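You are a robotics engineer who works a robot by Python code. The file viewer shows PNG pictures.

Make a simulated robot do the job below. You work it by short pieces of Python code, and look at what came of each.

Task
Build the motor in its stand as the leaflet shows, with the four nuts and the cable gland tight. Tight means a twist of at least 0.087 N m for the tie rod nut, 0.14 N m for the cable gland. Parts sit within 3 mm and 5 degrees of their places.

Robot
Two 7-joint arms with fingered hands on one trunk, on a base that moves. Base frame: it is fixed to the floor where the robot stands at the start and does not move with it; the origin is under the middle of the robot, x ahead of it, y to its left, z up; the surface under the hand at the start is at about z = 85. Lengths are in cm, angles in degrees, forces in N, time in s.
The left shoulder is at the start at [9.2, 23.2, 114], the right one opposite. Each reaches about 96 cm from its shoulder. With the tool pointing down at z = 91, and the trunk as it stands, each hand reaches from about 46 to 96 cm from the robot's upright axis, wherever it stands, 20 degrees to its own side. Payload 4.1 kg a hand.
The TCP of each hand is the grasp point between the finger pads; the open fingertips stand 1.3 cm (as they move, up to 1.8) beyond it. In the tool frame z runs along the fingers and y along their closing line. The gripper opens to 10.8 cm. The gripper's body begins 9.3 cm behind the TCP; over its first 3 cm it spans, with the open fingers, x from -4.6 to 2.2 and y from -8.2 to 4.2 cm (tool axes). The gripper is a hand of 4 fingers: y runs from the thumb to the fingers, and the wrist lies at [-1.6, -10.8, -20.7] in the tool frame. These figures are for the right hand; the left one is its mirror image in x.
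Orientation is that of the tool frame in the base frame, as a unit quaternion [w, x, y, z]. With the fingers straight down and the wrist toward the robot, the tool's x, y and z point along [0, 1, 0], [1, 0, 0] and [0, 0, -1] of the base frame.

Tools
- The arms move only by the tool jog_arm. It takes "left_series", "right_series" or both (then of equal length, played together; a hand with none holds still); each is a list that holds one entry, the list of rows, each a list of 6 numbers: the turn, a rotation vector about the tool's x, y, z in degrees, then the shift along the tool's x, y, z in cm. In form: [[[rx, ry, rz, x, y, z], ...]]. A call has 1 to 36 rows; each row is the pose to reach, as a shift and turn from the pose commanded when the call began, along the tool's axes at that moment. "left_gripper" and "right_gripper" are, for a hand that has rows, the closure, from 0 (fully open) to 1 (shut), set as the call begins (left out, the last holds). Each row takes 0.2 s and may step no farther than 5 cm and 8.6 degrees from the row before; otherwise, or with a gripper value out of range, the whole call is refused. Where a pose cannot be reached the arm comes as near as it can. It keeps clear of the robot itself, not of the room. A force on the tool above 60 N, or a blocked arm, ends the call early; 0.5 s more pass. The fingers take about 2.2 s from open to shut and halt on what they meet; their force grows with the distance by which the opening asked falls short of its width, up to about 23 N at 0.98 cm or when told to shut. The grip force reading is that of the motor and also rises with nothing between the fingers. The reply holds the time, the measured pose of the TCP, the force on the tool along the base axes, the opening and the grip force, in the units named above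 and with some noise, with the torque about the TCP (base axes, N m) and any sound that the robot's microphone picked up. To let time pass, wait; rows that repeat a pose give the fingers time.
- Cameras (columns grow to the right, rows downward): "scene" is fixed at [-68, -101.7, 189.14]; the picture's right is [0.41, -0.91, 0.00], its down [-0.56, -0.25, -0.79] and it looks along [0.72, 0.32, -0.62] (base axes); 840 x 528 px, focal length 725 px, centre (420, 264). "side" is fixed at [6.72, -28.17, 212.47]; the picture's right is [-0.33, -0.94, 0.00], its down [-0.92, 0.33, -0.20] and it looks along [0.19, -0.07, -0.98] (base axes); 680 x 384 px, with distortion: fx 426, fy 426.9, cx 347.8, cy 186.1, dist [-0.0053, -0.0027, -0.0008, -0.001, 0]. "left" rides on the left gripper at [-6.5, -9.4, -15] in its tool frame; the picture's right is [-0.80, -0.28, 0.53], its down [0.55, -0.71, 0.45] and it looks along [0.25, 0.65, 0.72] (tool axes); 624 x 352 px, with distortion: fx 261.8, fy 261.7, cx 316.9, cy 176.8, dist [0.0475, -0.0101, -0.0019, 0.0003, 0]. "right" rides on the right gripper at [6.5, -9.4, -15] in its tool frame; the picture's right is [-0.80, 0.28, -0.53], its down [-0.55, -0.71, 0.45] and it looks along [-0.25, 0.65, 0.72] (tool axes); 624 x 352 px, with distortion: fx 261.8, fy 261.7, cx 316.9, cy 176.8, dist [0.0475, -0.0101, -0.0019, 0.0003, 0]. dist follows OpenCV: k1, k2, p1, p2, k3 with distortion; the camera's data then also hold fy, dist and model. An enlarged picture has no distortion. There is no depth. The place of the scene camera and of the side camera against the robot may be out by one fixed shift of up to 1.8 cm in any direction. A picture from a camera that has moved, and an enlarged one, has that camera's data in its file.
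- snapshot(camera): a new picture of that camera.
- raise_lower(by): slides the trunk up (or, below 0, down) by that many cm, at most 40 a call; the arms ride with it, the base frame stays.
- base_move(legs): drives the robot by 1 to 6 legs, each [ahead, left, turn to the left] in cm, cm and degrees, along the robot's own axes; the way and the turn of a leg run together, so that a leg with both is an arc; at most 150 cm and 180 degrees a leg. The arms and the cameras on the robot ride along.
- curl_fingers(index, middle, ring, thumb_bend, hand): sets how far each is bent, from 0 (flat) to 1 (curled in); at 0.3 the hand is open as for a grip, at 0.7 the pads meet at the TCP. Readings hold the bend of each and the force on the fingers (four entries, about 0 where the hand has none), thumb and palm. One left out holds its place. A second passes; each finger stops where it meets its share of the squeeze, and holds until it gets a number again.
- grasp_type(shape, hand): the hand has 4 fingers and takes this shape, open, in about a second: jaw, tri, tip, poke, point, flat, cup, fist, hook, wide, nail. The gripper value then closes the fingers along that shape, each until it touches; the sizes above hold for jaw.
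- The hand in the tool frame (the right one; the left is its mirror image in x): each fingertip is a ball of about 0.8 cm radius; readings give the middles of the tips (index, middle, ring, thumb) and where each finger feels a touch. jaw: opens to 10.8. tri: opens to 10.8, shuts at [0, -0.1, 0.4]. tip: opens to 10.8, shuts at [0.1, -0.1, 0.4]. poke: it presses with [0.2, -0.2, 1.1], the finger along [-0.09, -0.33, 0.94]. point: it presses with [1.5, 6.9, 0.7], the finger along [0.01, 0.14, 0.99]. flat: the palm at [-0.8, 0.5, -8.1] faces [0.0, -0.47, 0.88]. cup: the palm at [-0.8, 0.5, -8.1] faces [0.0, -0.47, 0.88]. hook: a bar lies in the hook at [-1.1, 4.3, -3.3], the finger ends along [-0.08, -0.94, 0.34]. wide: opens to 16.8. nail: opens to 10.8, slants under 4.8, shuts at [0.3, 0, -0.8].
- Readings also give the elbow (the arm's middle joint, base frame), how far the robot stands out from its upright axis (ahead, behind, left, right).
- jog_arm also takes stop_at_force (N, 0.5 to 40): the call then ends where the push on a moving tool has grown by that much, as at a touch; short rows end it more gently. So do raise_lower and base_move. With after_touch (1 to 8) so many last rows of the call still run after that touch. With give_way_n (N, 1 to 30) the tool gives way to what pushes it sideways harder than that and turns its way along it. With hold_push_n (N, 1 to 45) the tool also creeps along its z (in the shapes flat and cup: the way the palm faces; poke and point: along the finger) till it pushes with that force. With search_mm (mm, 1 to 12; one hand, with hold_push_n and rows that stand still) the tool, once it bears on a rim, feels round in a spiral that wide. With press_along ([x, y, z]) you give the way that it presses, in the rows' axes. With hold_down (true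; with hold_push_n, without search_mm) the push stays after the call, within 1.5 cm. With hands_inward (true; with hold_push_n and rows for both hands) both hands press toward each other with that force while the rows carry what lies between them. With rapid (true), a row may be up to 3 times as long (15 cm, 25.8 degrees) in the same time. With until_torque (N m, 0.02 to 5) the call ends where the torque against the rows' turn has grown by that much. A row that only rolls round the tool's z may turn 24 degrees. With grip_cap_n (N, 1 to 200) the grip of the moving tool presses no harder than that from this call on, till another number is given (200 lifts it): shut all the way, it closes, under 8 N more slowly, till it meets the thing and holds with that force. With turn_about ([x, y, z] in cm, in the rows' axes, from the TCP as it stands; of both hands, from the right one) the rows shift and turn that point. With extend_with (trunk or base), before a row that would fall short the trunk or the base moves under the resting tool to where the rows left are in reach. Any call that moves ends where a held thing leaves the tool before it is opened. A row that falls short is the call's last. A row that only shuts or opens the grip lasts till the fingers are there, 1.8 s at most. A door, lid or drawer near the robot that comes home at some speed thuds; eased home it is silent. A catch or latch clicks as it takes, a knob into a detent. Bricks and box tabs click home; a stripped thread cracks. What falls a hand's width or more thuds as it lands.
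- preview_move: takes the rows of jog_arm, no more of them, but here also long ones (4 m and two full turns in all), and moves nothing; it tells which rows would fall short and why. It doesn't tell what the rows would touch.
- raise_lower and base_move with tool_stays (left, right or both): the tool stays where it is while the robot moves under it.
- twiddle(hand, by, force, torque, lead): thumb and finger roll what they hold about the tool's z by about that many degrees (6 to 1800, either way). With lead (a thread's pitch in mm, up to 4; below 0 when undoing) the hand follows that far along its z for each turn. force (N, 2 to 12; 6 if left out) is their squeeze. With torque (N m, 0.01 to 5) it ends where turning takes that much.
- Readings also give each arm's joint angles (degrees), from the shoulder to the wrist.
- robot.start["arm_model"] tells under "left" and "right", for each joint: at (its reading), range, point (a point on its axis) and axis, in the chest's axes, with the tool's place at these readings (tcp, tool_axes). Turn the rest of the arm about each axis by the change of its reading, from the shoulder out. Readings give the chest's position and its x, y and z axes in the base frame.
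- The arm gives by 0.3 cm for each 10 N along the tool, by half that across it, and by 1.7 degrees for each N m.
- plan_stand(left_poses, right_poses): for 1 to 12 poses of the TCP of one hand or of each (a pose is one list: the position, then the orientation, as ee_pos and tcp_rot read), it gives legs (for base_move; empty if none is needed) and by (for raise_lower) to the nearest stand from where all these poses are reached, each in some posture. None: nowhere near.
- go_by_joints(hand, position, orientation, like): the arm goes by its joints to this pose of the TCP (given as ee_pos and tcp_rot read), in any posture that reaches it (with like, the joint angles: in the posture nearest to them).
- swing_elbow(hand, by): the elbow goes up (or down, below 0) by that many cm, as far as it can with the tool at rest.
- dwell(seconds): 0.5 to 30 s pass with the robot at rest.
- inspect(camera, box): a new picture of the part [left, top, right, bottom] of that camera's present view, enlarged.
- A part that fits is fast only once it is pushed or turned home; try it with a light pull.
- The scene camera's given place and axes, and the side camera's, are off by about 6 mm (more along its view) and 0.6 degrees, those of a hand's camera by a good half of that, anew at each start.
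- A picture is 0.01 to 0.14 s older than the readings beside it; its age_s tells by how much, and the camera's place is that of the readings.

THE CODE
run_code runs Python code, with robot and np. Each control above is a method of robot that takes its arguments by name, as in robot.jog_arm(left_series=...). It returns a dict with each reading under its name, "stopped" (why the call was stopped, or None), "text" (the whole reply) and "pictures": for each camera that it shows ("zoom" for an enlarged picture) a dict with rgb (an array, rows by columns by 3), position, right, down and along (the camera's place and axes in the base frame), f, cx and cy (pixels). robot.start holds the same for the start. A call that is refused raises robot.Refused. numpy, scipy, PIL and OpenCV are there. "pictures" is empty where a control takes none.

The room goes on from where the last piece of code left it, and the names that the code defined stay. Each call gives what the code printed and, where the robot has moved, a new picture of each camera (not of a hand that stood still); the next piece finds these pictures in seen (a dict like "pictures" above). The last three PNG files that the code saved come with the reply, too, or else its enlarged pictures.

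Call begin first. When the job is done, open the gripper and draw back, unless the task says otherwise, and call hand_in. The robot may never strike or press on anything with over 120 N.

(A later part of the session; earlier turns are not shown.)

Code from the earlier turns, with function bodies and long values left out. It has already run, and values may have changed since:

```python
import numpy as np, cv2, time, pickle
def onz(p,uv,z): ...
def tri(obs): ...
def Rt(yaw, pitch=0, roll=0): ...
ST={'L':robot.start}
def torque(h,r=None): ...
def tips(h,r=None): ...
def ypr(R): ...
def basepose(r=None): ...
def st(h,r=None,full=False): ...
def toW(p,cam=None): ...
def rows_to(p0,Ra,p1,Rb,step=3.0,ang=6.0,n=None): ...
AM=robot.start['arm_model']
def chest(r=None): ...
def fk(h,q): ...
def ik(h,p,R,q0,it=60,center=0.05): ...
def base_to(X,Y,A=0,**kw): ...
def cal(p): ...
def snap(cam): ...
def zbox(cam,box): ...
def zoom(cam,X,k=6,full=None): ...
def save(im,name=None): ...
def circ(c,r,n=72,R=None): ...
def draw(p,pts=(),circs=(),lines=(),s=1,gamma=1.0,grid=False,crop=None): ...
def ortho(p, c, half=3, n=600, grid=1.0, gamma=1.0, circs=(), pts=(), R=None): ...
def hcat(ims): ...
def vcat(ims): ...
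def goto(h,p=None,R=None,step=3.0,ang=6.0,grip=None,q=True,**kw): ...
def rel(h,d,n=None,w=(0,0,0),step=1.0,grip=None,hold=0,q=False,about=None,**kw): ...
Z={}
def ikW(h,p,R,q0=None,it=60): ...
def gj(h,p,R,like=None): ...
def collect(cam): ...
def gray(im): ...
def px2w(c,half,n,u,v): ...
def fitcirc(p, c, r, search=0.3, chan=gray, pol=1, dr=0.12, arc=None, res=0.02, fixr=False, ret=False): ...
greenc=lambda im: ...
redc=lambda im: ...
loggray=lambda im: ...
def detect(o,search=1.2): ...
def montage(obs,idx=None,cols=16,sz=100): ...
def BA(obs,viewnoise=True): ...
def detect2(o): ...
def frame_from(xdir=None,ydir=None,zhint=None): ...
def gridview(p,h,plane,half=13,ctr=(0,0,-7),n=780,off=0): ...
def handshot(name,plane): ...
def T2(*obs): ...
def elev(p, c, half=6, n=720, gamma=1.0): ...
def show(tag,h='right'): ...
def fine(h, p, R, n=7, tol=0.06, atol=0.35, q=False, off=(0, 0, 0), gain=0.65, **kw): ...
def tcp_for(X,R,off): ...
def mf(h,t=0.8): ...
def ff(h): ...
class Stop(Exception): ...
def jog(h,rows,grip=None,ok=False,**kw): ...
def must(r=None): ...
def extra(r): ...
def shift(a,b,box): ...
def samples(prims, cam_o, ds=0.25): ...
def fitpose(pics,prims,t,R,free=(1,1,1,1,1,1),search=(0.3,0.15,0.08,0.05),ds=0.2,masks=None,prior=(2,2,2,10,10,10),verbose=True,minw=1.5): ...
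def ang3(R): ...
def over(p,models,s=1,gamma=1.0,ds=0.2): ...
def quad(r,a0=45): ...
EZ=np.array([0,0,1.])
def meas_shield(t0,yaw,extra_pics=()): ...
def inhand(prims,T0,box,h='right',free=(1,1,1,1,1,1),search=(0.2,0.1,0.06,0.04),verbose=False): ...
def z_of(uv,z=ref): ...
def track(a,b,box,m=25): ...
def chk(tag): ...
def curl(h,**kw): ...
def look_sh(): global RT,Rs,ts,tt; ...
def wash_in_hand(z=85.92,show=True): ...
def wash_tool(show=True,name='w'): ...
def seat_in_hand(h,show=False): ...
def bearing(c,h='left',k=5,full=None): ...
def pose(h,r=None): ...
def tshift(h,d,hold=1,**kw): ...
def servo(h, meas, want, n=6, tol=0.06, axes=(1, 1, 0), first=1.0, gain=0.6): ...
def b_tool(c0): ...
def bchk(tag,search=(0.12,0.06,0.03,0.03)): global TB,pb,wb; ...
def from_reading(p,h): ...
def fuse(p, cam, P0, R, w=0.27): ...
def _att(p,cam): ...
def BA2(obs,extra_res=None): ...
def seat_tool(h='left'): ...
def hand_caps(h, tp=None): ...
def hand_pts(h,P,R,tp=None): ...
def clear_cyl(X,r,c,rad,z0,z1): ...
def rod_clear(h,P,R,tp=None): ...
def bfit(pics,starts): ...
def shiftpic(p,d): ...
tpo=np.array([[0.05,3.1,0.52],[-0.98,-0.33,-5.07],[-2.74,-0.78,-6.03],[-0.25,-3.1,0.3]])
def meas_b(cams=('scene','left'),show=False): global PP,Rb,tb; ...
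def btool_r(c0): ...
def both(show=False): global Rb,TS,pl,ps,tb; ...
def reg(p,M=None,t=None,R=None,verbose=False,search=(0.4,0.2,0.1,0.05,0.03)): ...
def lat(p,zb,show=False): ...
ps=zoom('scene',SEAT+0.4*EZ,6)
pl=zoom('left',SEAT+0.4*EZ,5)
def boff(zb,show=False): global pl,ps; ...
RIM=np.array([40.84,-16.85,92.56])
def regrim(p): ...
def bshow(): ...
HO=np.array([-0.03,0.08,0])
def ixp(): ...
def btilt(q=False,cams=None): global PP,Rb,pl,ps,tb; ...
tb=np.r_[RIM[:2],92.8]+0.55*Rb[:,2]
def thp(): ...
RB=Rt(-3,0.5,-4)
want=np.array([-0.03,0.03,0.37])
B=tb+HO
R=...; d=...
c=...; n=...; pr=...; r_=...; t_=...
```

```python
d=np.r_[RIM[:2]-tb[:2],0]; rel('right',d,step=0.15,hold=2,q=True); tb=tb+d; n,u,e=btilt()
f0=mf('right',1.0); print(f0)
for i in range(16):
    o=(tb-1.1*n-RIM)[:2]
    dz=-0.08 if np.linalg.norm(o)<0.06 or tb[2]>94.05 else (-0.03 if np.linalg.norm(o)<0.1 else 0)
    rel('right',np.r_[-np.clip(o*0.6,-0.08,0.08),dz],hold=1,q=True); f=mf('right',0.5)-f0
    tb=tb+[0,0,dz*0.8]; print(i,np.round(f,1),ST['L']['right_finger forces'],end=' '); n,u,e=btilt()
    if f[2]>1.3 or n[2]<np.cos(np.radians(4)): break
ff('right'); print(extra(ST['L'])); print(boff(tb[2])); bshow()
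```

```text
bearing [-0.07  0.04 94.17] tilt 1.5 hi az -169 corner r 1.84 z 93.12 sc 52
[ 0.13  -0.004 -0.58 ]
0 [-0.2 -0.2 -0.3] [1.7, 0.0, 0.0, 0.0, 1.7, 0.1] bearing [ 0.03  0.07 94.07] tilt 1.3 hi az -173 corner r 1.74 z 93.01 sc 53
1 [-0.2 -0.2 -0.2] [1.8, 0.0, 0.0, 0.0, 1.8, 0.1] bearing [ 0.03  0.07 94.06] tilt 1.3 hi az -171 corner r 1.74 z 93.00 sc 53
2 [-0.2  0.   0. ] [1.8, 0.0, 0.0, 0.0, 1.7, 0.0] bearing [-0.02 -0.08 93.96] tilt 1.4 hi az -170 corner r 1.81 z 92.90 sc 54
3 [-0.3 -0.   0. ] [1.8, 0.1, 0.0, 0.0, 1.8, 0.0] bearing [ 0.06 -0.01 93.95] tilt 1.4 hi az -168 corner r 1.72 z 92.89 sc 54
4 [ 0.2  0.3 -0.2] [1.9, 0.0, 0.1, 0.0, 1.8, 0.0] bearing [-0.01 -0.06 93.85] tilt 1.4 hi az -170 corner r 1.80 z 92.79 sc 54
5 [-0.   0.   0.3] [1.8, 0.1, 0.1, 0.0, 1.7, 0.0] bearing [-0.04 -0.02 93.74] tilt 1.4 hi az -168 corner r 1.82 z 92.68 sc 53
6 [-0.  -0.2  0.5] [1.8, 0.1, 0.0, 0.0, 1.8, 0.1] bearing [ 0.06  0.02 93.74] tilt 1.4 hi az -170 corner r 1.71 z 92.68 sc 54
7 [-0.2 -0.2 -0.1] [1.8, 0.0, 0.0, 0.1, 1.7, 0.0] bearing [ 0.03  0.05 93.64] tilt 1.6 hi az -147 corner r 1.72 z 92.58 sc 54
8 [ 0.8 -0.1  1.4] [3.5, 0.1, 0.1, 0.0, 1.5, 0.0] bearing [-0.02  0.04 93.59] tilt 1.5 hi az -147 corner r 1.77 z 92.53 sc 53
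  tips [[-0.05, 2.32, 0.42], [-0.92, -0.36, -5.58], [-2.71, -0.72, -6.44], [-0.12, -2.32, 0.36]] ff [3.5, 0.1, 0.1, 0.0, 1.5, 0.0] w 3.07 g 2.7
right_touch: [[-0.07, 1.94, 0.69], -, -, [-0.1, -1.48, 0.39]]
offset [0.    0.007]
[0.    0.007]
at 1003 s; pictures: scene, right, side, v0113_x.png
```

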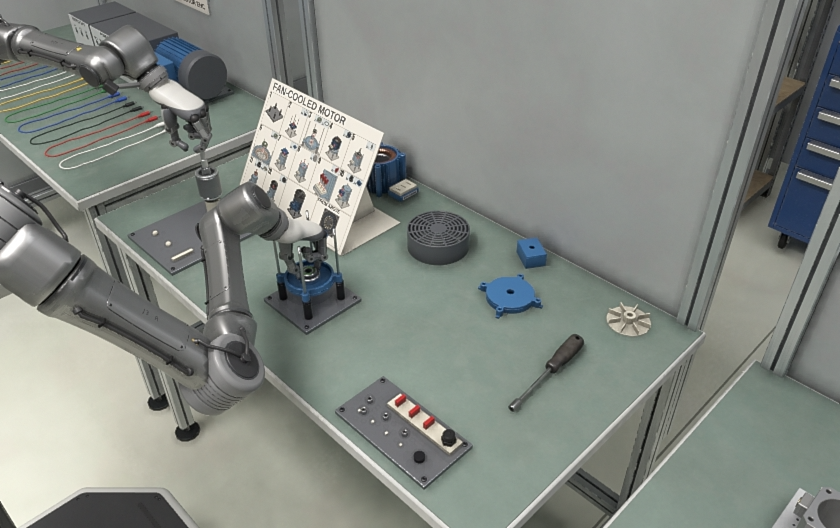

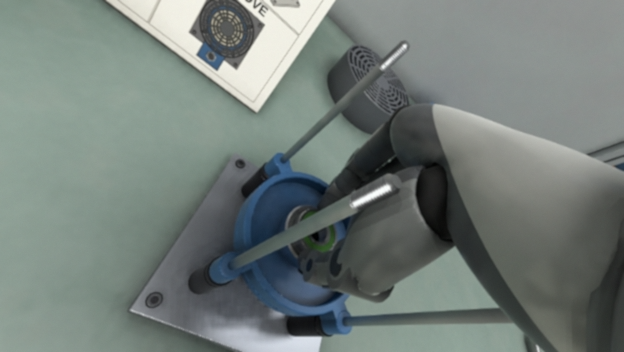

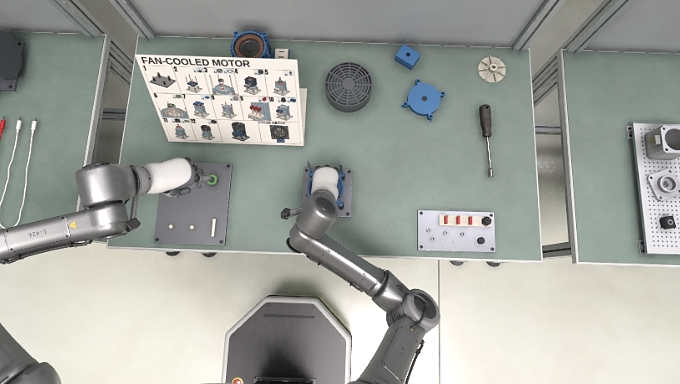

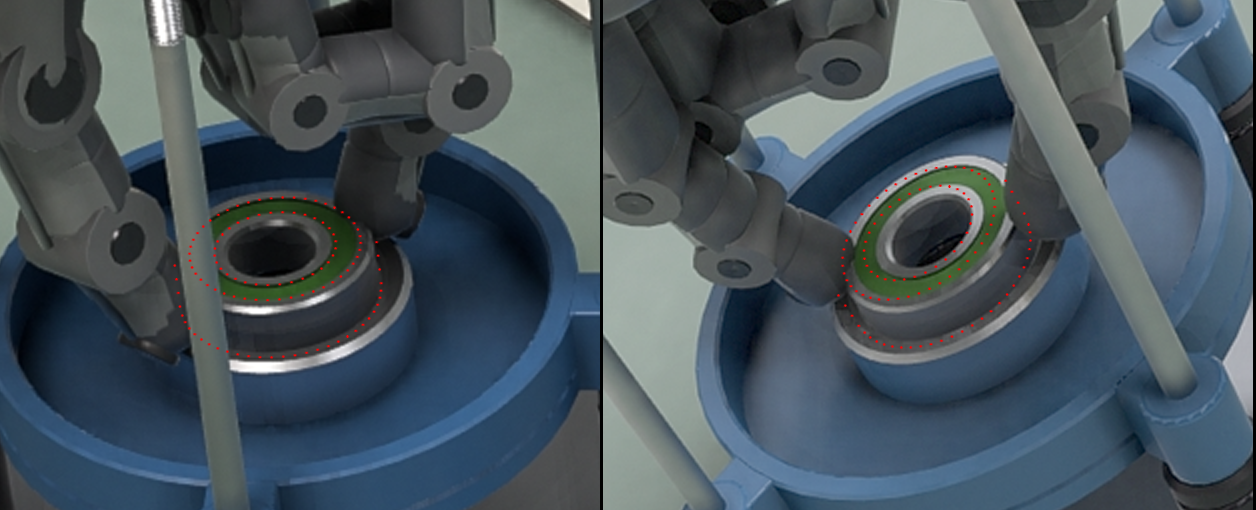

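```python
rel('right',[0,0,-0.05],hold=1,q=True); f=mf('right',0.5)-f0; print(np.round(f,1),ST['L']['right_finger forces']); n,u,e=btilt()
jog('right',[[0]*6]*5,grip=0.52); ff('right')
tb=tb-[0,0,0.4]; btilt(); bshow()
```

```text
[1.  0.1 1.8] [3.5, 0.0, 0.0, 0.1, 1.4, 0.0]
bearing [-0.01  0.04 93.59] tilt 1.4 hi az -151 corner r 1.77 z 92.53 sc 53
  tips [[0.01, 3.38, 0.53], [-0.88, -0.45, -5.18], [-2.67, -0.83, -5.99], [-0.35, -3.34, 0.31]] ff [0.0, 0.0, 0.0, 0.0, 0.1, 0.0] w 5.29 g 0.2
bearing [-0.09  0.05 93.21] tilt 10.8 hi az -22 corner r 1.82 z 92.46 sc 52
at 1007 s; pictures: scene, right, side, v0114_x.png
```

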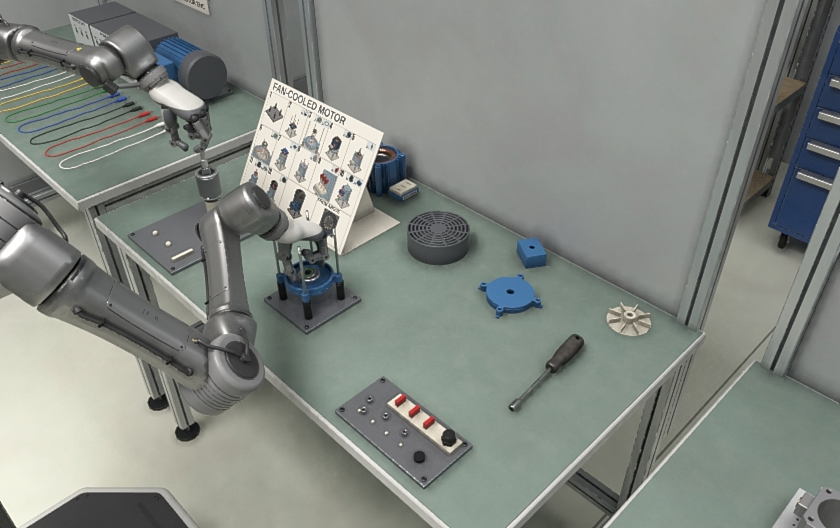

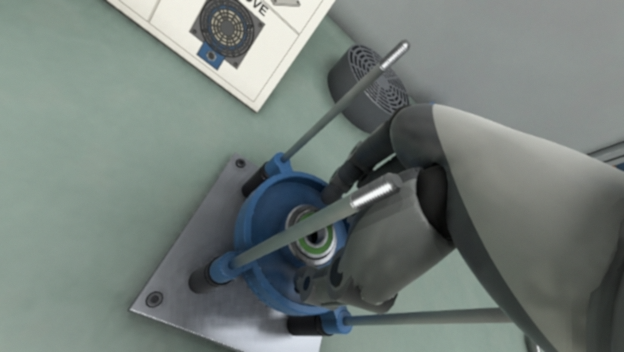

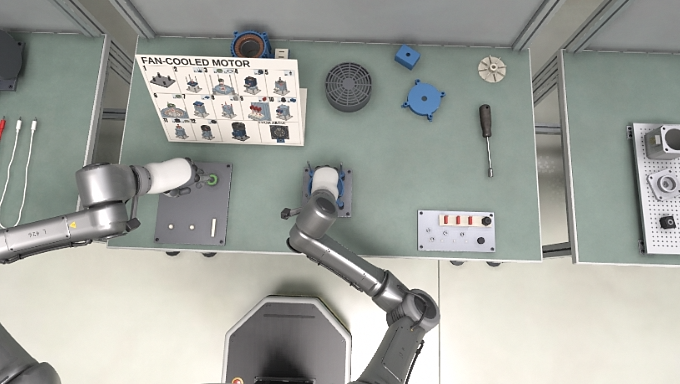

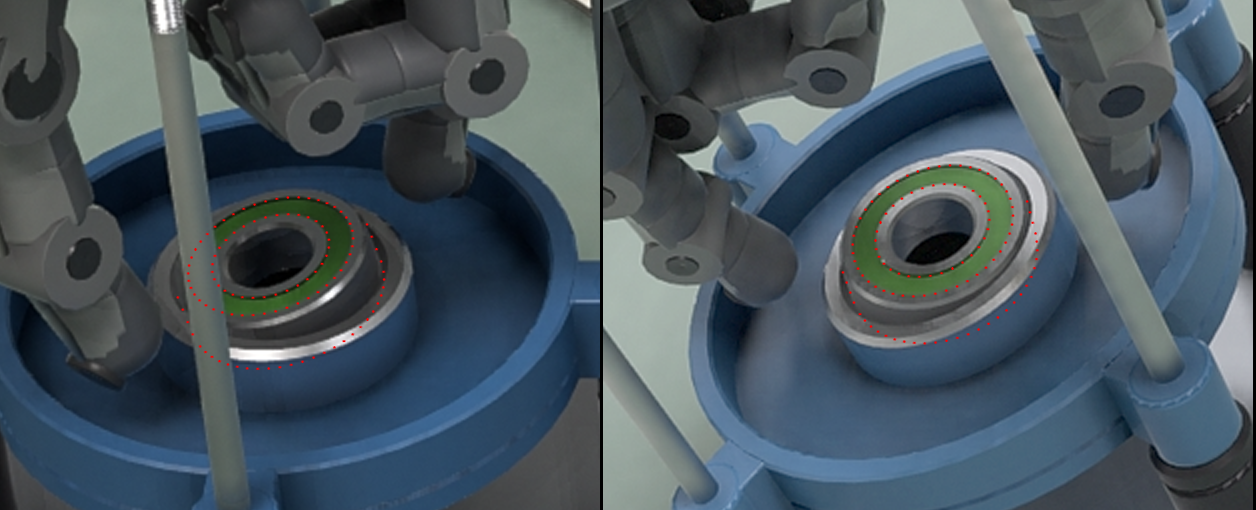

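```python
rel('right',[0,0,1.9],step=0.5,hold=1,q=True)
jog('right',[[0]*6]*5,grip=0.8,grip_cap_n=200); ff('right'); n,u,e=btilt()
nl=np.array([0.1,2.12,1.38]); RP=Rt(0,0,-5)
N0=tb+HO+1.45*e; print(rod_clear('right',tcp_for(N0-EZ*0.8,RP,nl),RP))
fine('right',N0+EZ*0.5,RP,off=nl,tol=0.07)
f0=mf('right',1.0)
for i in range(18):
    rel('right',-EZ*0.1,hold=1,q=True); f=mf('right',0.5)-f0; P,R=pose('right'); print(i,np.round(f,1),np.round(P+R@nl-HO-[RIM[0],RIM[1],0],2),end=' '); n,u,e=btilt()
    if np.linalg.norm(f)>6.0 or (n[2]>np.cos(np.radians(3)) and tb[2]<92.9): break
print(extra(ST['L'])); bshow()
```

```text
tips [[0.0, 1.84, 0.52], [-0.88, -0.45, -5.18], [-2.67, -0.83, -5.99], [-0.08, -1.91, 0.25]] ff [0.0, 0.0, 0.0, 0.0, 0.1, 0.0] w 1.93 g 0.0
bearing [-0.1   0.05 93.21] tilt 11.0 hi az -20 corner r 1.82 z 92.46 sc 51
[1.855 1.163 0.507 0.976]
fine 7 err [-0.07 -0.04  0.03] R p [ 39.85 -17.23  95.39] ypr [-0.2  0.1 -5.1] F [0.3 1.2 0. ] T [-0.02  0.02 -0.01] w 1.92 g 0.1 stop: None
0 [-0.4 -0.3 -0.2] [ 1.13 -0.49 93.9 ] bearing [-0.11  0.05 93.21] tilt 10.4 hi az -22 corner r 1.80 z 92.44 sc 50
1 [0.1 0.1 0.3] [ 1.16 -0.6  93.74] bearing [-0.11  0.05 93.21] tilt 10.1 hi az -23 corner r 1.79 z 92.43 sc 49
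2 [-0.2  0.1 -0.2] [ 1.15 -0.43 93.69] bearing [-0.11  0.05 93.21] tilt 10.3 hi az -22 corner r 1.80 z 92.44 sc 47
3 [-0.2  0.1  0.2] [ 1.15 -0.51 93.55] bearing [-0.11  0.05 93.21] tilt 10.4 hi az -23 corner r 1.80 z 92.44 sc 45
4 [-0.3  0.1  0.2] [ 1.22 -0.48 93.55] bearing [-0.11  0.05 93.21] tilt 10.3 hi az -22 corner r 1.80 z 92.44 sc 43
5 [-0.1  0.1  0.4] [ 1.17 -0.44 93.51] bearing [ 0.04  0.01 92.7 ] tilt 0.5 hi az 172 corner r 1.72 z 91.62 sc 52
at 1021 s; pictures: scene, right, side, v0115_x.png
```

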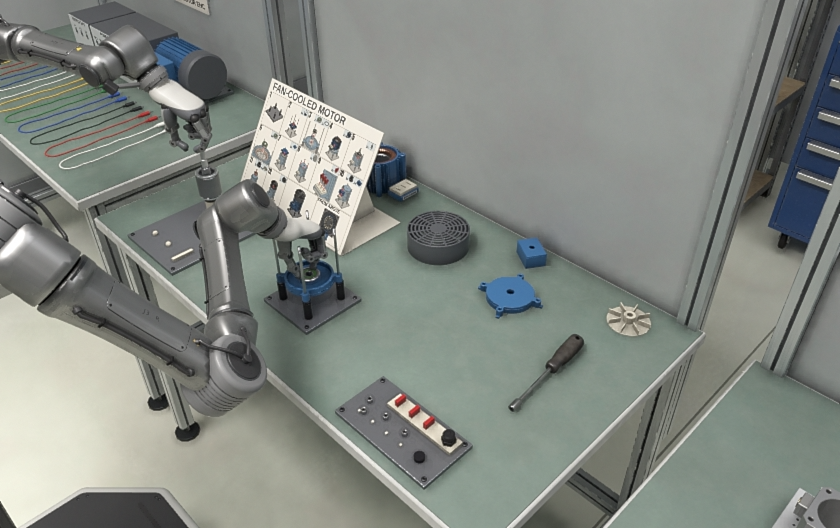

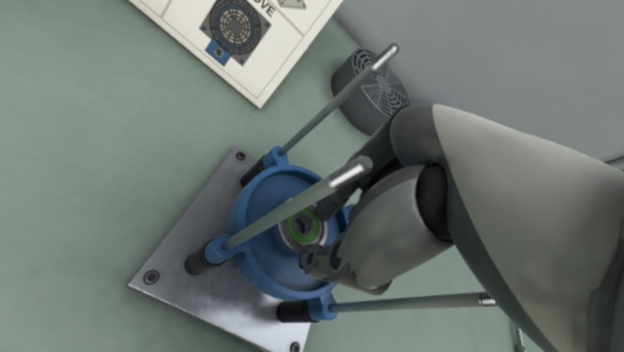

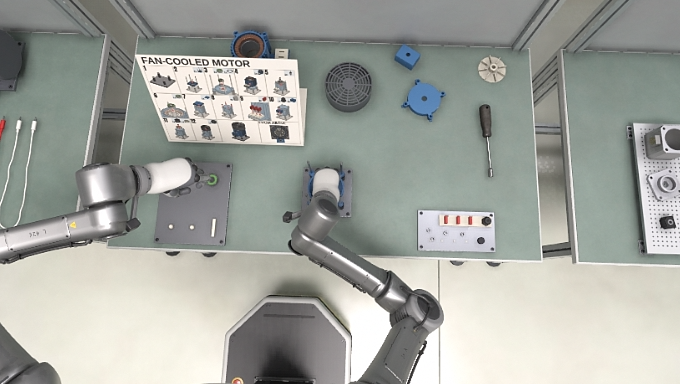

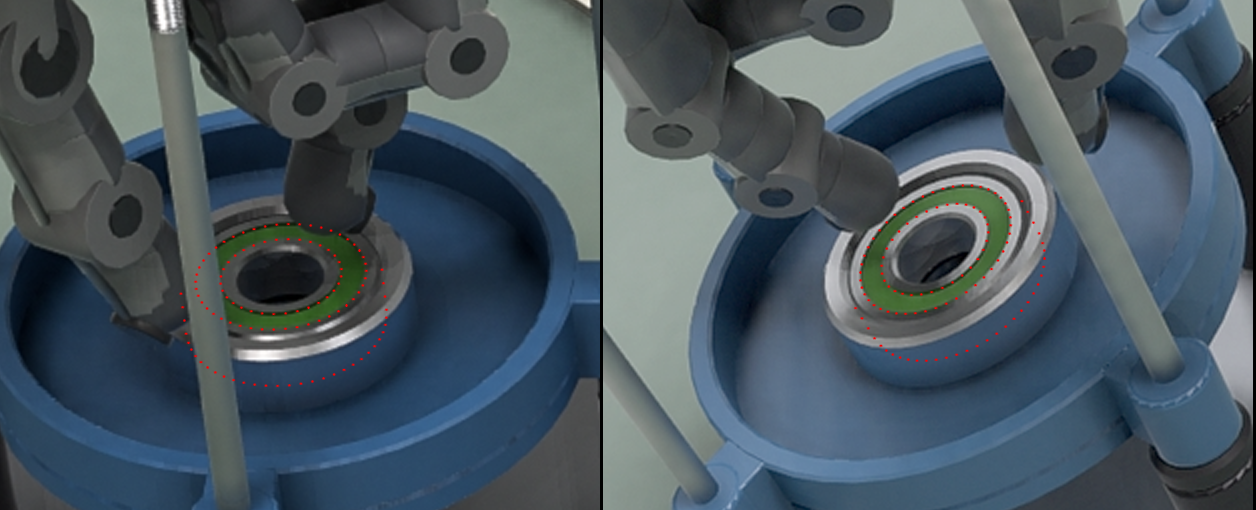

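```python
rel('right',[0,0,0.5],hold=1,q=True)
jog('right',[[0]*6]*4,grip=0.95); ff('right')
RP=Rt(-3,0.5,-5); nm=np.array([0.05,0,1.38])
fine('right',np.r_[RIM[:2],93.3]+HO,RP,off=nm,tol=0.08)
f0=mf('right',0.8)
rel('right',[0,0,-1.0],step=0.1,stop_at_force=6); print(mf('right',0.5)-f0,ST['L']['right_finger forces']); btilt()
rel('right',[0,0,1.5],step=0.5,q=True); btilt()
P,R=pose('right'); print([np.round(rod_clear('right',P+EZ*z,R).min(),2) for z in range(0,12,2)])
rel('right',[0,0,13],step=1.5)
btilt(); bshow()
```

```text
tips [[0.09, 0.97, 0.49], [-0.99, -0.38, -5.07], [-2.67, -0.83, -5.99], [0.18, -0.99, 0.24]] ff [0.1, 0.0, 0.1, 0.0, 0.0, 0.0] w 0.61 g 0.0
fine 7 err [-0.01  0.03  0.05] R p [ 40.79 -16.67  94.73] ypr [-3.2  0.4 -5. ] F [-0.7  0.2  0.4] T [-0.02 -0.01 -0.04] w 0.61 g 0.0 stop: None
R p [ 40.8  -16.74  94.18] ypr [-3.3  0.4 -5.1] F [ 0.4 -0.6  1.8] T [ 0.    0.04 -0.01] w 0.37 g 0.0 stop: stopped in row 10 (right hand): the force on the tool changed by as much as was asked; the commanded pose now lies on the row's line, as far along as the tool got
    right_touch: [-, -, -, [0.44, -1.52, 1.38]] | stopped in row 10 (right hand): the force on the tool changed by as much as was asked; the commanded pose now lies on the row's line, as far along as the tool got
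[-0.027  0.097  1.13 ] [0.8, 0.0, 0.0, 0.0, 0.1, 0.0]
bearing [ 0.03  0.02 92.71] tilt 0.8 hi az 145 corner r 1.76 z 91.64 sc 24
bearing [ 0.04  0.01 92.69] tilt 0.6 hi az 73 corner r 1.78 z 91.61 sc 51
[np.float64(0.83), np.float64(1.01), np.float64(1.01), np.float64(1.24), np.float64(2.6), np.float64(3.61)]
R p [ 40.68 -16.6  108.43] ypr [-3.3  0.4 -5.1] F [-1.1 -0.1  0.6] T [0.04 0.   0.  ] w 0.67 g 0.1 stop: None
bearing [ 0.06 -0.02 92.68] tilt 0.9 hi az -7 corner r 1.83 z 91.61 sc 43
at 1034 s; pictures: scene, right, side, v0116_x.png
```

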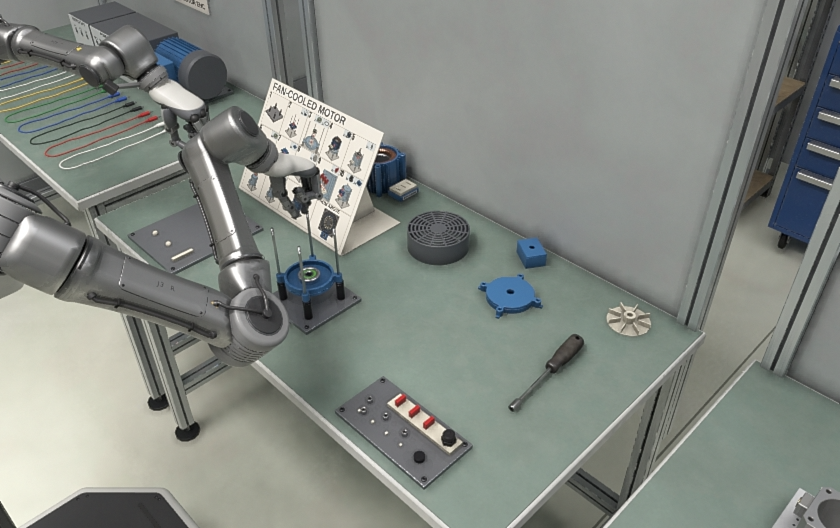

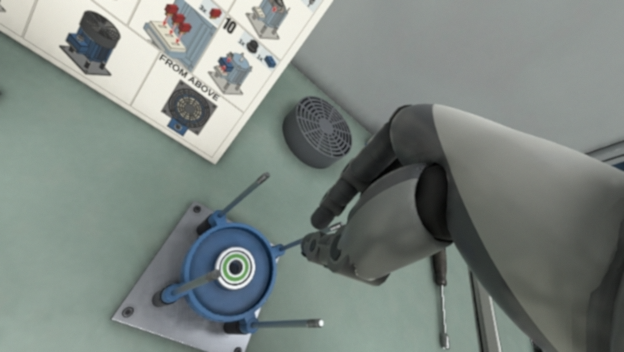

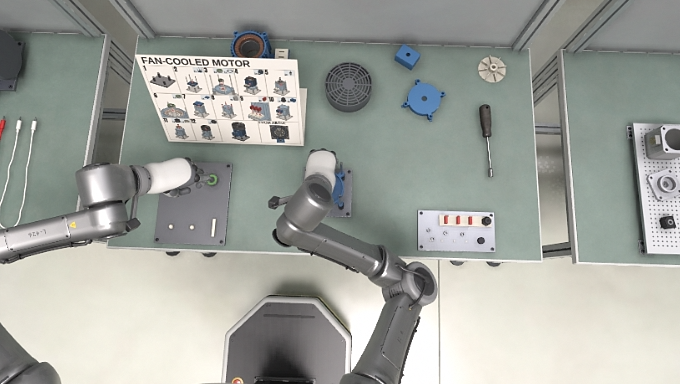

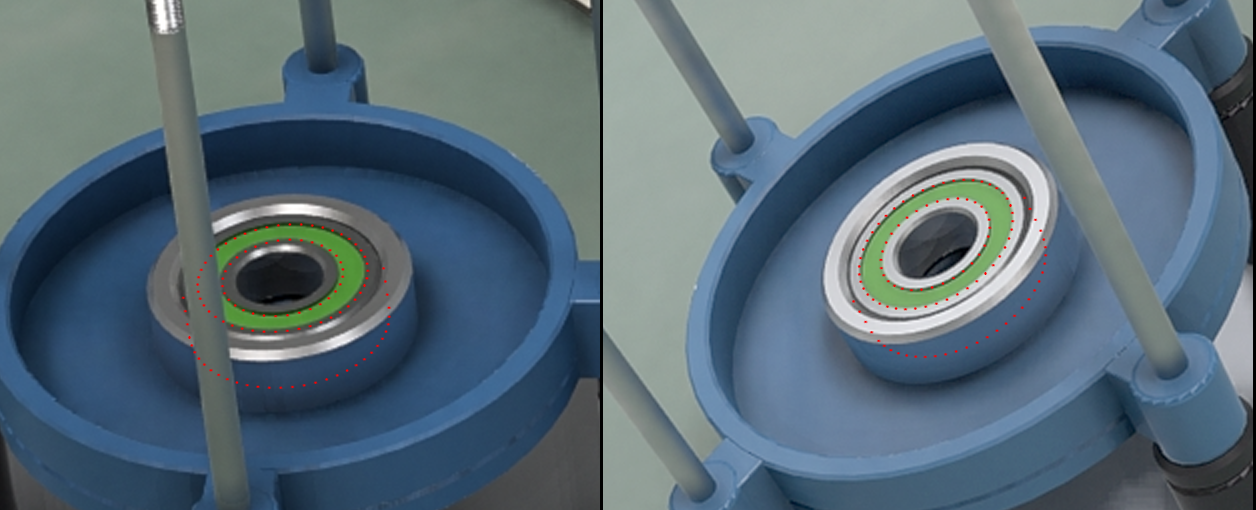

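```python
open('lib14.py','w').write("# btilt, regrim, lat, boff, btool_r defined in session\n")
goto('right',[48,-45,116],Rt(15),step=3)
print(ST['L']['stands out'] if 'stands out' in ST['L'] else [k for k in ST['L'] if 'stand' in k], [ (k,ST['L'][k]) for k in ST['L'] if 'stand' in k or 'trunk' in k])
S0=np.array([83,8,90.])
a=zoom('scene',S0,6); b=zoom('side',S0,6); Z['sc_stator2']=a; Z['sd_stator2']=b
save(hcat([draw(a,s=2,gamma=0.8,grid=True)[200:900,500:1300],draw(b,s=2,gamma=0.8,grid=True)[0:700,300:1100]]))
pl=snap('left'); lf=zoom('side',[62,12,100],3.5); save(draw(lf,s=2,gamma=1.1))
```

```text
R p [ 48.2  -45.39 115.9 ] ypr [15.  -0.4  0.4] F [-0.2  0.2 -0.9] T [-0.02  0.02  0.03] w 0.67 g 0.1 stop: None
    
[73.6, 28.9, 59.9, 61.1] [('trunk travel left (down, up)', [-84.5, 9.5]), ('stands out', [73.6, 28.9, 59.9, 61.1])]
at 1036 s; pictures: scene, right, side, v0117_x.png, v0118_x.png
```

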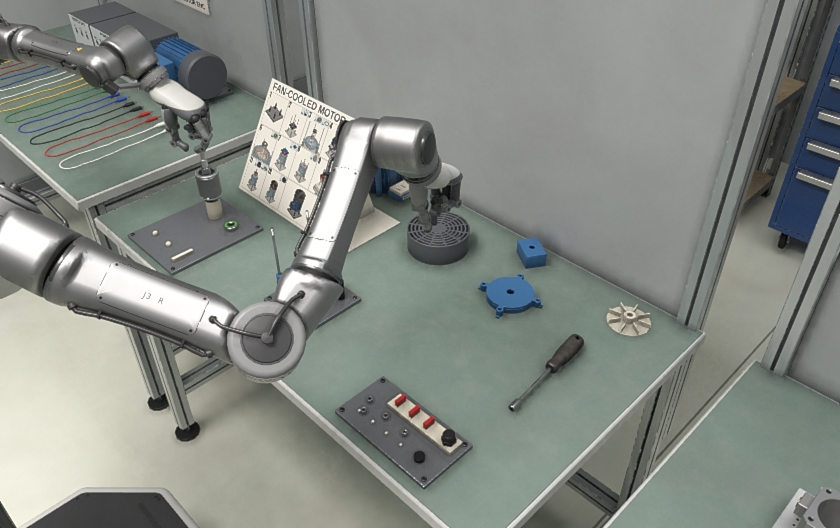

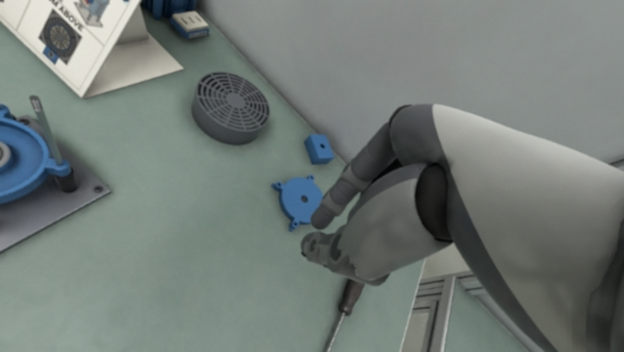

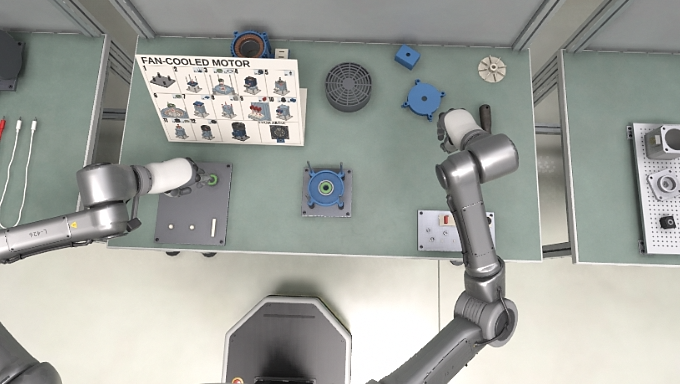

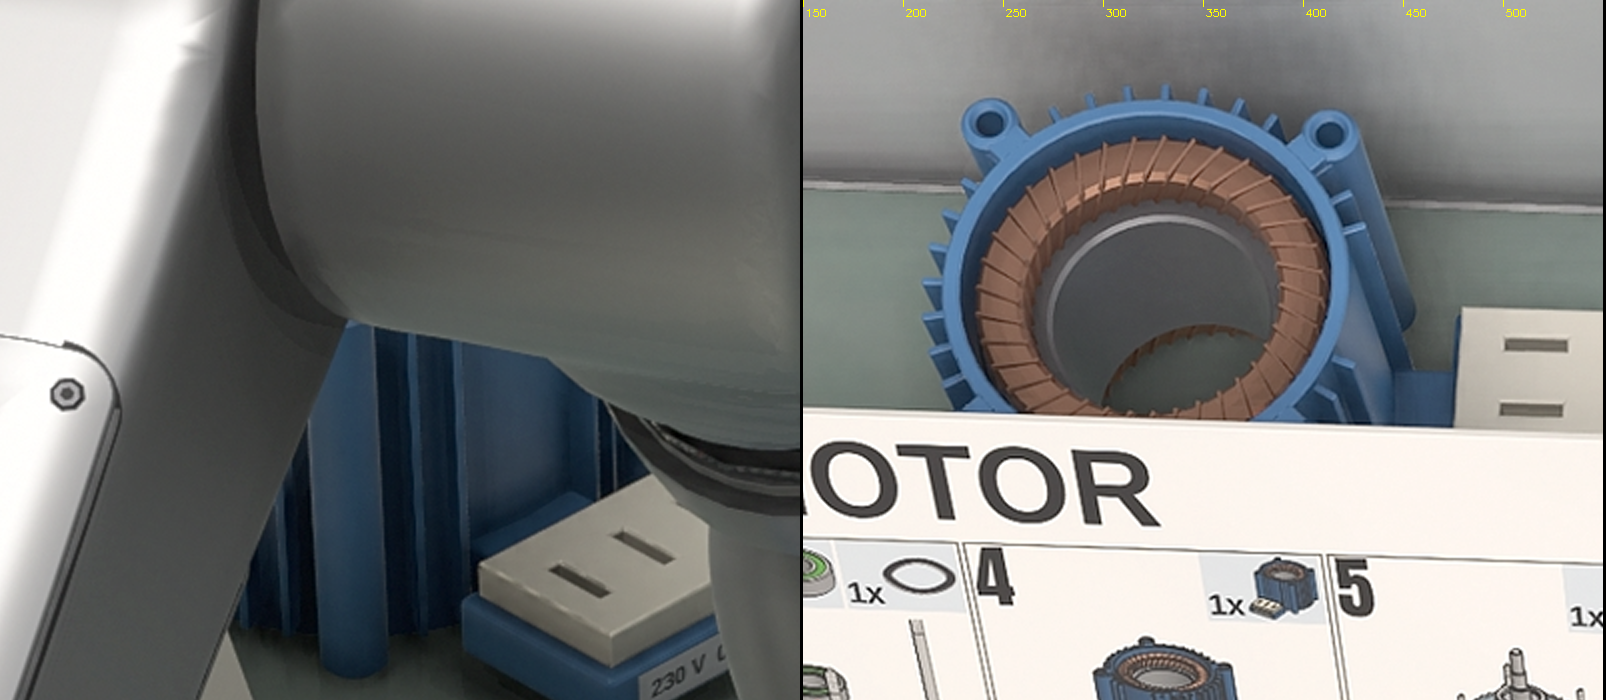

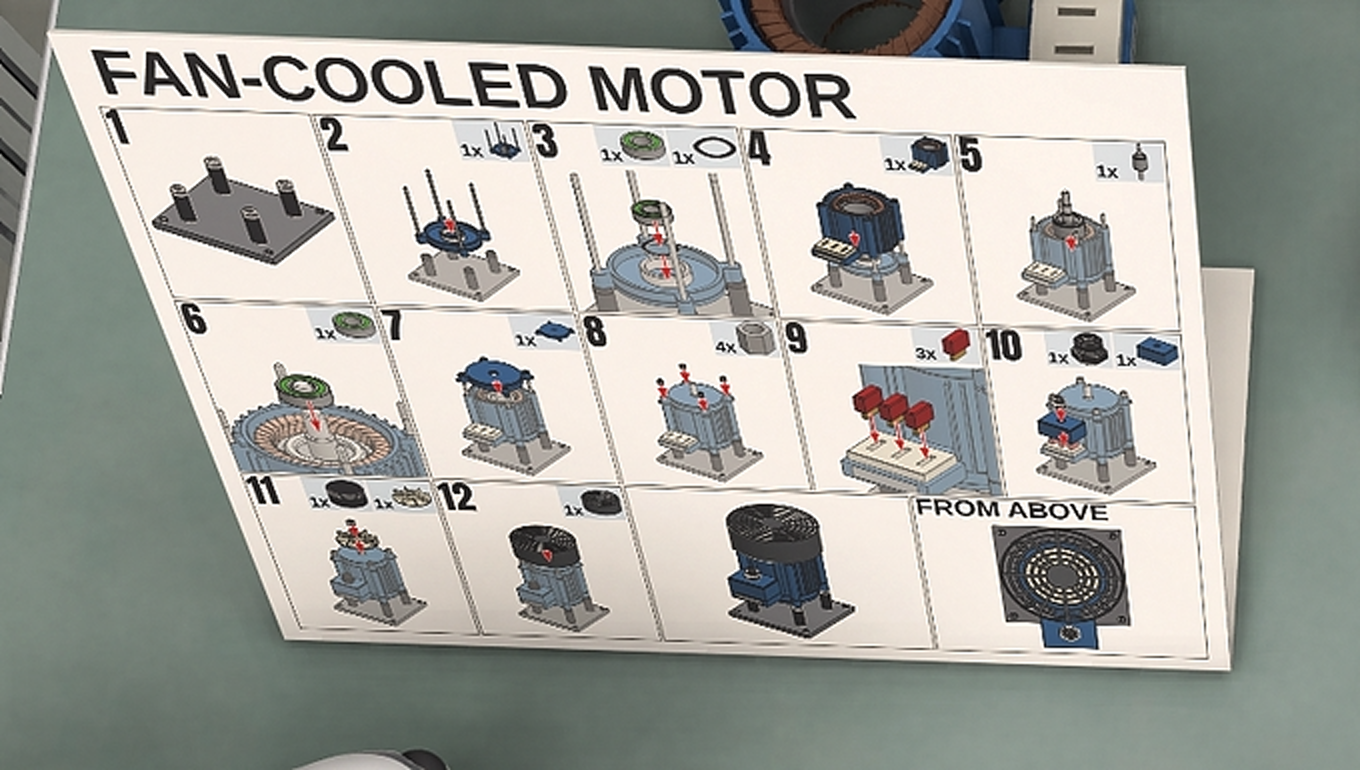

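```python
goto('right',[38,-58,116],Rt(15),step=3)
sc=snap('scene'); sd=snap('side')
a=zbox('scene',[0,200,420,528]); b=zbox('side',[150,220,450,384])
save(hcat([draw(a,gamma=0.7,grid=True),draw(b,gamma=0.7,grid=True)]))
a=zoom('scene',[66,5,100],3); b=zoom('side',[68,12,100],3); Z['sc_leaf']=a; Z['sd_leaf']=b
save(hcat([draw(a,grid=True),draw(b,grid=True)]))
a=zoom('scene',S0,6); Z['sc_stator2']=a; save(draw(a,s=2,gamma=0.8,grid=True))
```

```text
R p [ 37.8  -57.81 116.3 ] ypr [14.8  0.5 -0.3] F [ 0.6  0.1 -1. ] T [ 0.01 -0.04  0.  ] w 0.67 g 0.1 stop: None
at 1039 s; pictures: scene, right, side, v0119_x.png, v0120_x.png, v0121_x.png
```

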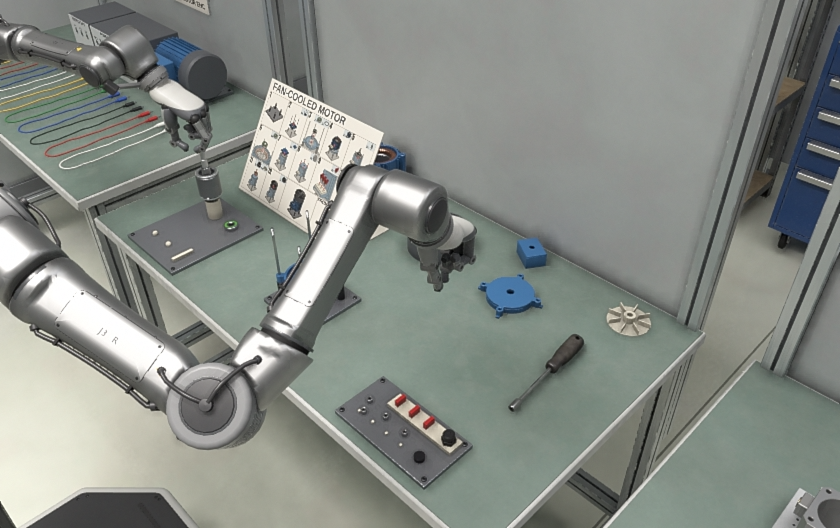

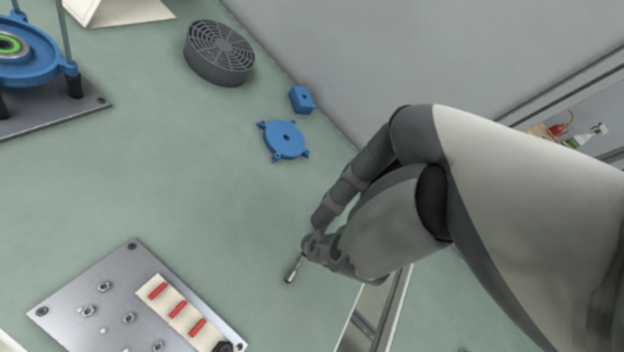

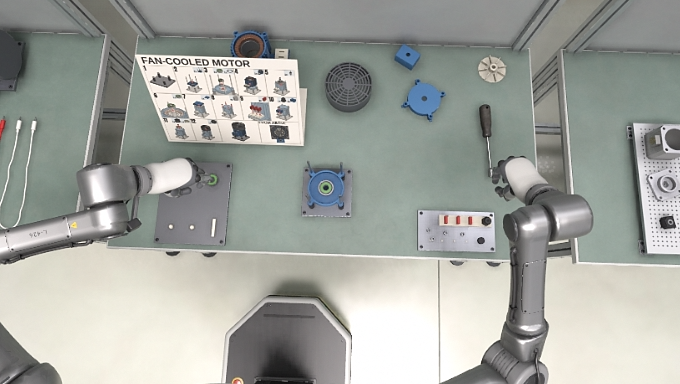

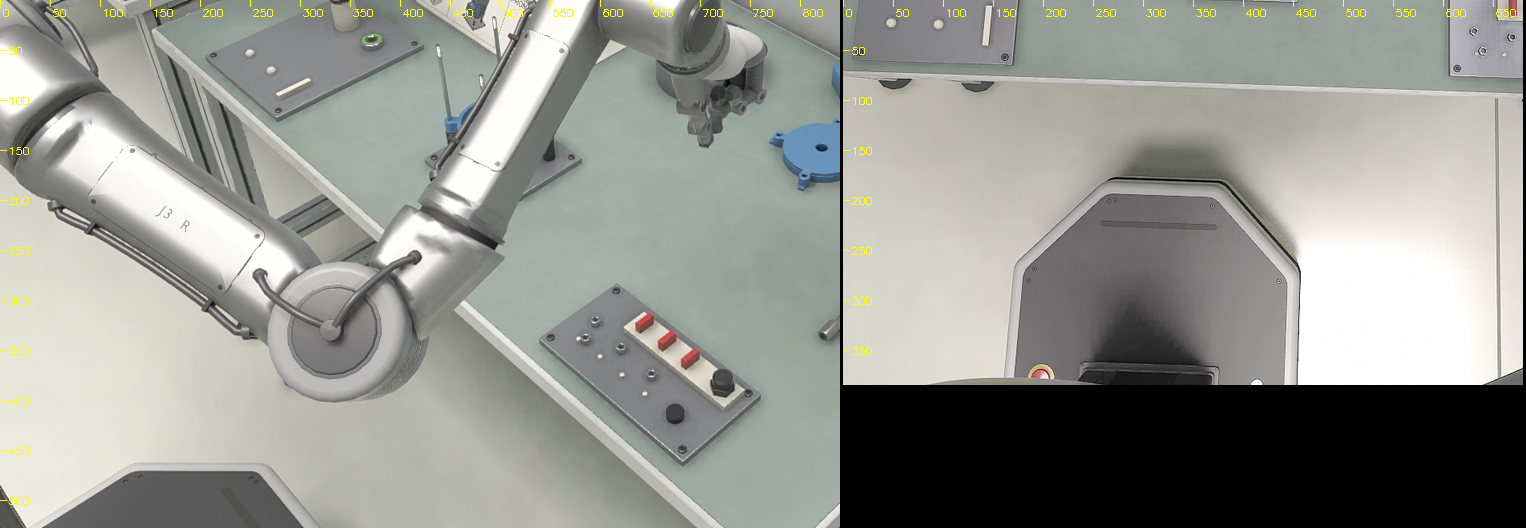

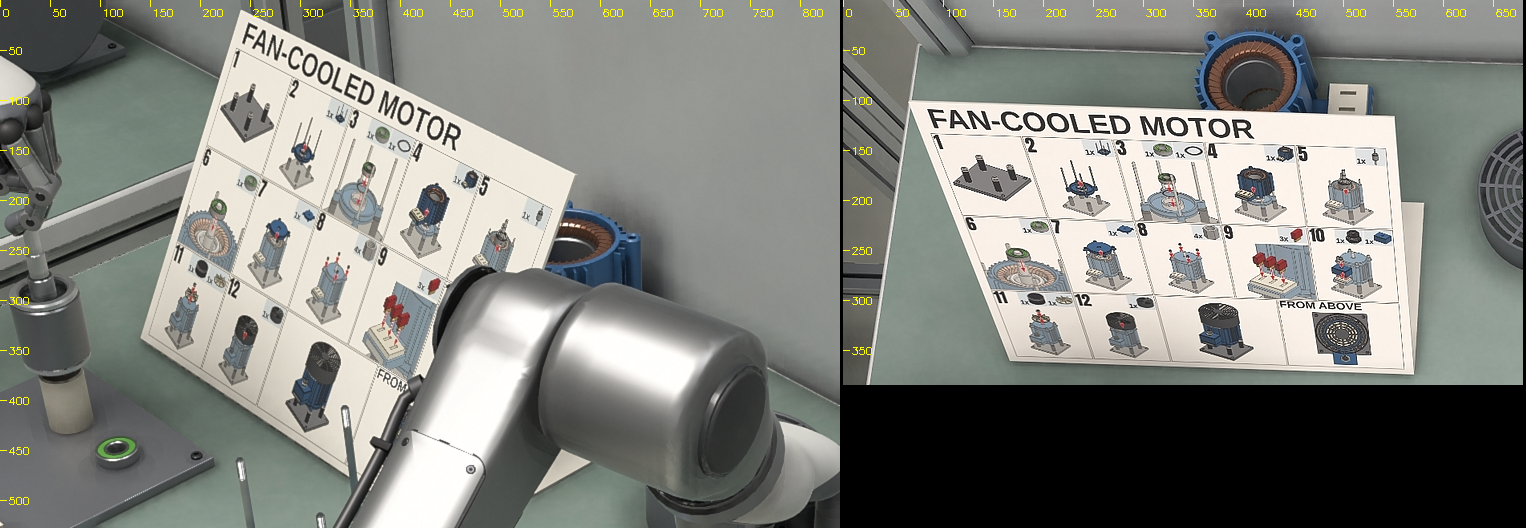

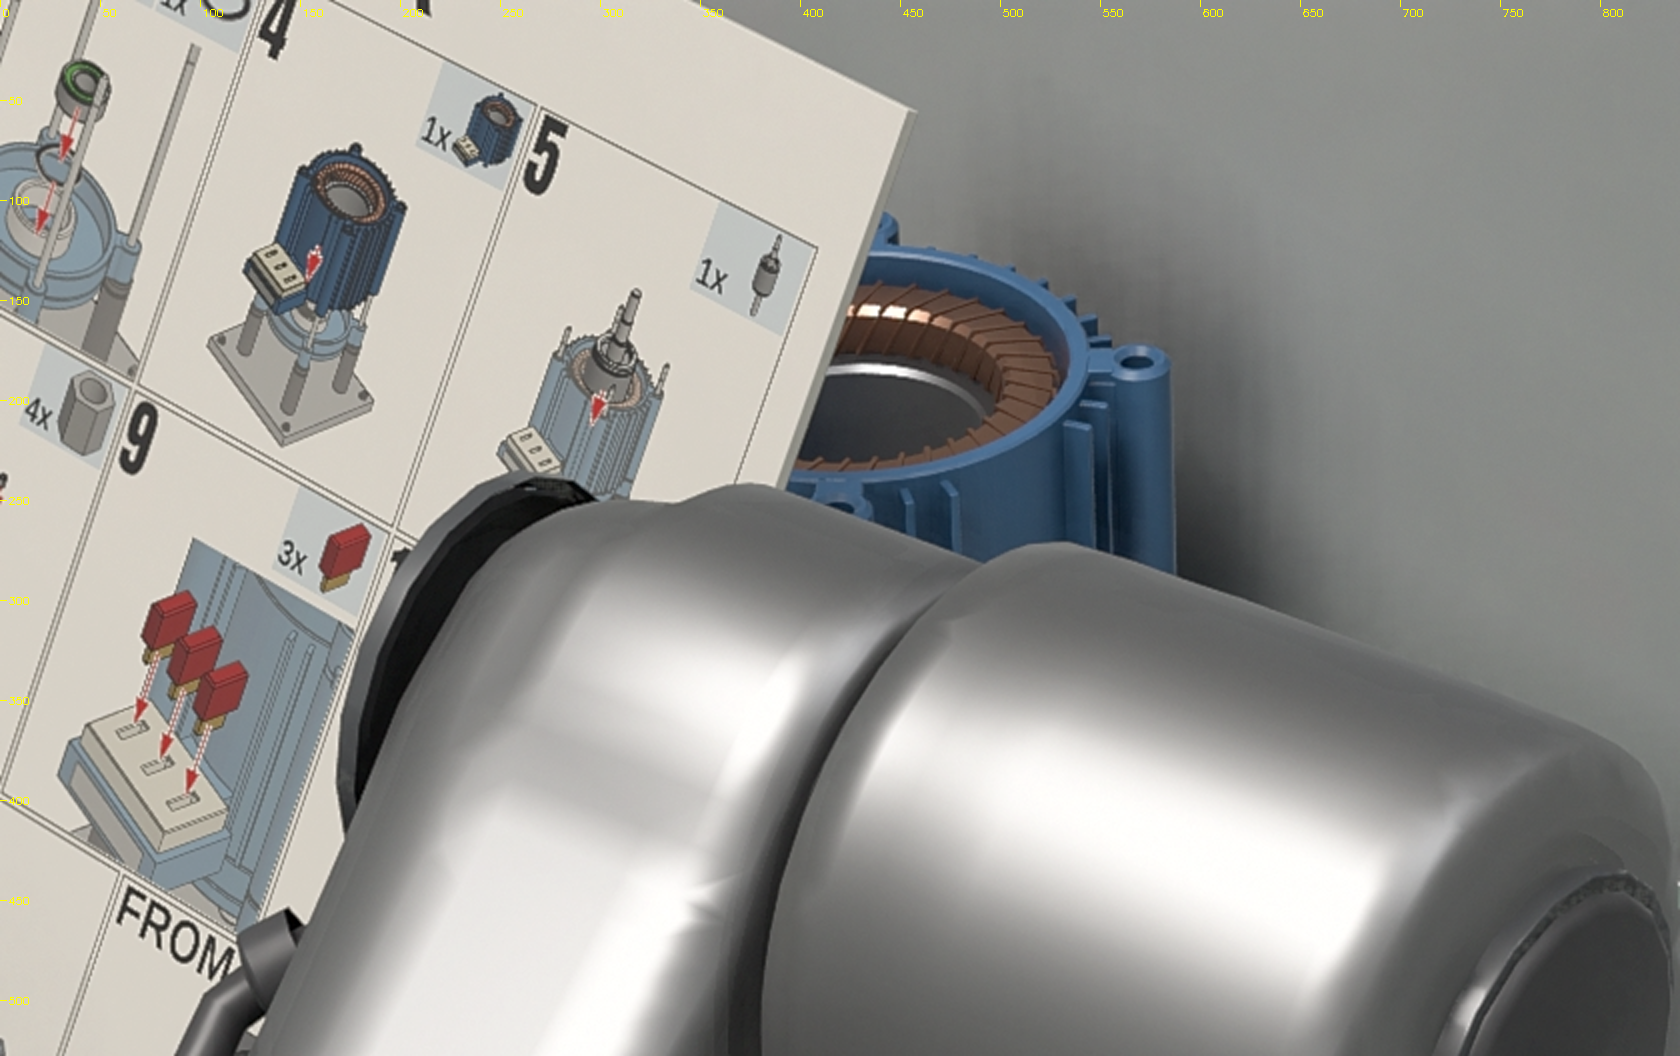

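```python
a,b=Z['sc_leaf'],Z['sd_leaf']
LTR=tri([(a,(576,174)),(b,(552,116))]); LTL=tri([(a,(240,10)),(b,(66,101))]); LBL=tri([(a,(141,339)),(b,(167,361))])
print('leaf',LTR,LTL,LBL,onz(b,(571,374),85.3),onz(b,(581,203),85.3))
a,b=Z['sc_stator2'],Z['sd_stator2']
e1=tri([(a,(568.5,178)),(b,(413.5,66.5))]); print('ear BR',e1); zt=e1[0][2]
print('ear BL',onz(b,(243.5,61),zt),'ear FR',onz(a,(419,250),zt))
c,r_,e_,im=fitcirc(b,[82.5,8,zt],4.65,search=1.0,chan=loggray,pol=0,arc=(-120,120),ret=True); print(c,r_,e_)
print('wall foot',onz(b,(160,91),85.2),onz(b,(540,103),85.2))
print('block',onz(b,(480,154),88),onz(b,(517,172),88),onz(b,(514,205),88))
print('base front',tri([(sd,(268,296)),(sc,(62,432))]),tri([(sd,(318,298)),(sc,(133,432))]))
print(basepose(), chest()[0], AM['right']['point'], AM['right']['range'])
save(hcat([im,draw(Z['sc_stator'],gamma=0.8,grid=True)]))
```

```text
leaf (array([ 70.303,  -9.214, 111.577]), array([0.011, 0.011])) (array([ 70.429,  32.801, 111.543]), array([0.044, 0.044])) (array([55.508, 32.962, 85.373]), array([0.024, 0.024])) [55.325 -9.059 85.3  ] [74.449 -9.187 85.3  ]
ear BR (array([88.025,  3.747, 94.057]), array([0.014, 0.014]))
ear BL [88.055 12.517 94.057] ear FR [79.378  3.881 94.057]
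[83.028  7.93  94.057] 4.659824739319746 0.04309645780047127
wall foot [91.49  19.646 85.2  ] [91.401 -1.347 85.2  ]
block [86.622  1.214 88.   ] [85.624 -0.835 88.   ] [83.687 -0.791 88.   ]
base front (array([-0.702,  4.7  , 65.006]), array([9.805, 9.805])) (array([  3.851, -13.119,  73.51 ]), array([5.505, 5.505]))
[-20.243   0.22   -0.4  ] [-19.666  -0.083 133.75 ] [[6.75, -16.26, 0.09], [5.01, -23.36, 0.93], [0.34, -33.84, 0.49], [-8.46, -59.33, 1.6], [-6.38, -68.92, 6.62], [-1.26, -89.35, 16.76], [2.06, -89.37, 12.38]] [[-66.0, 170.0], [-23.0, 147.0], [-147.0, 147.0], [2.0, 144.0], [-164.0, 164.0], [-115.0, 115.0], [-172.0, 172.0]]
at 1039 s; pictures: v0122_x.png
```

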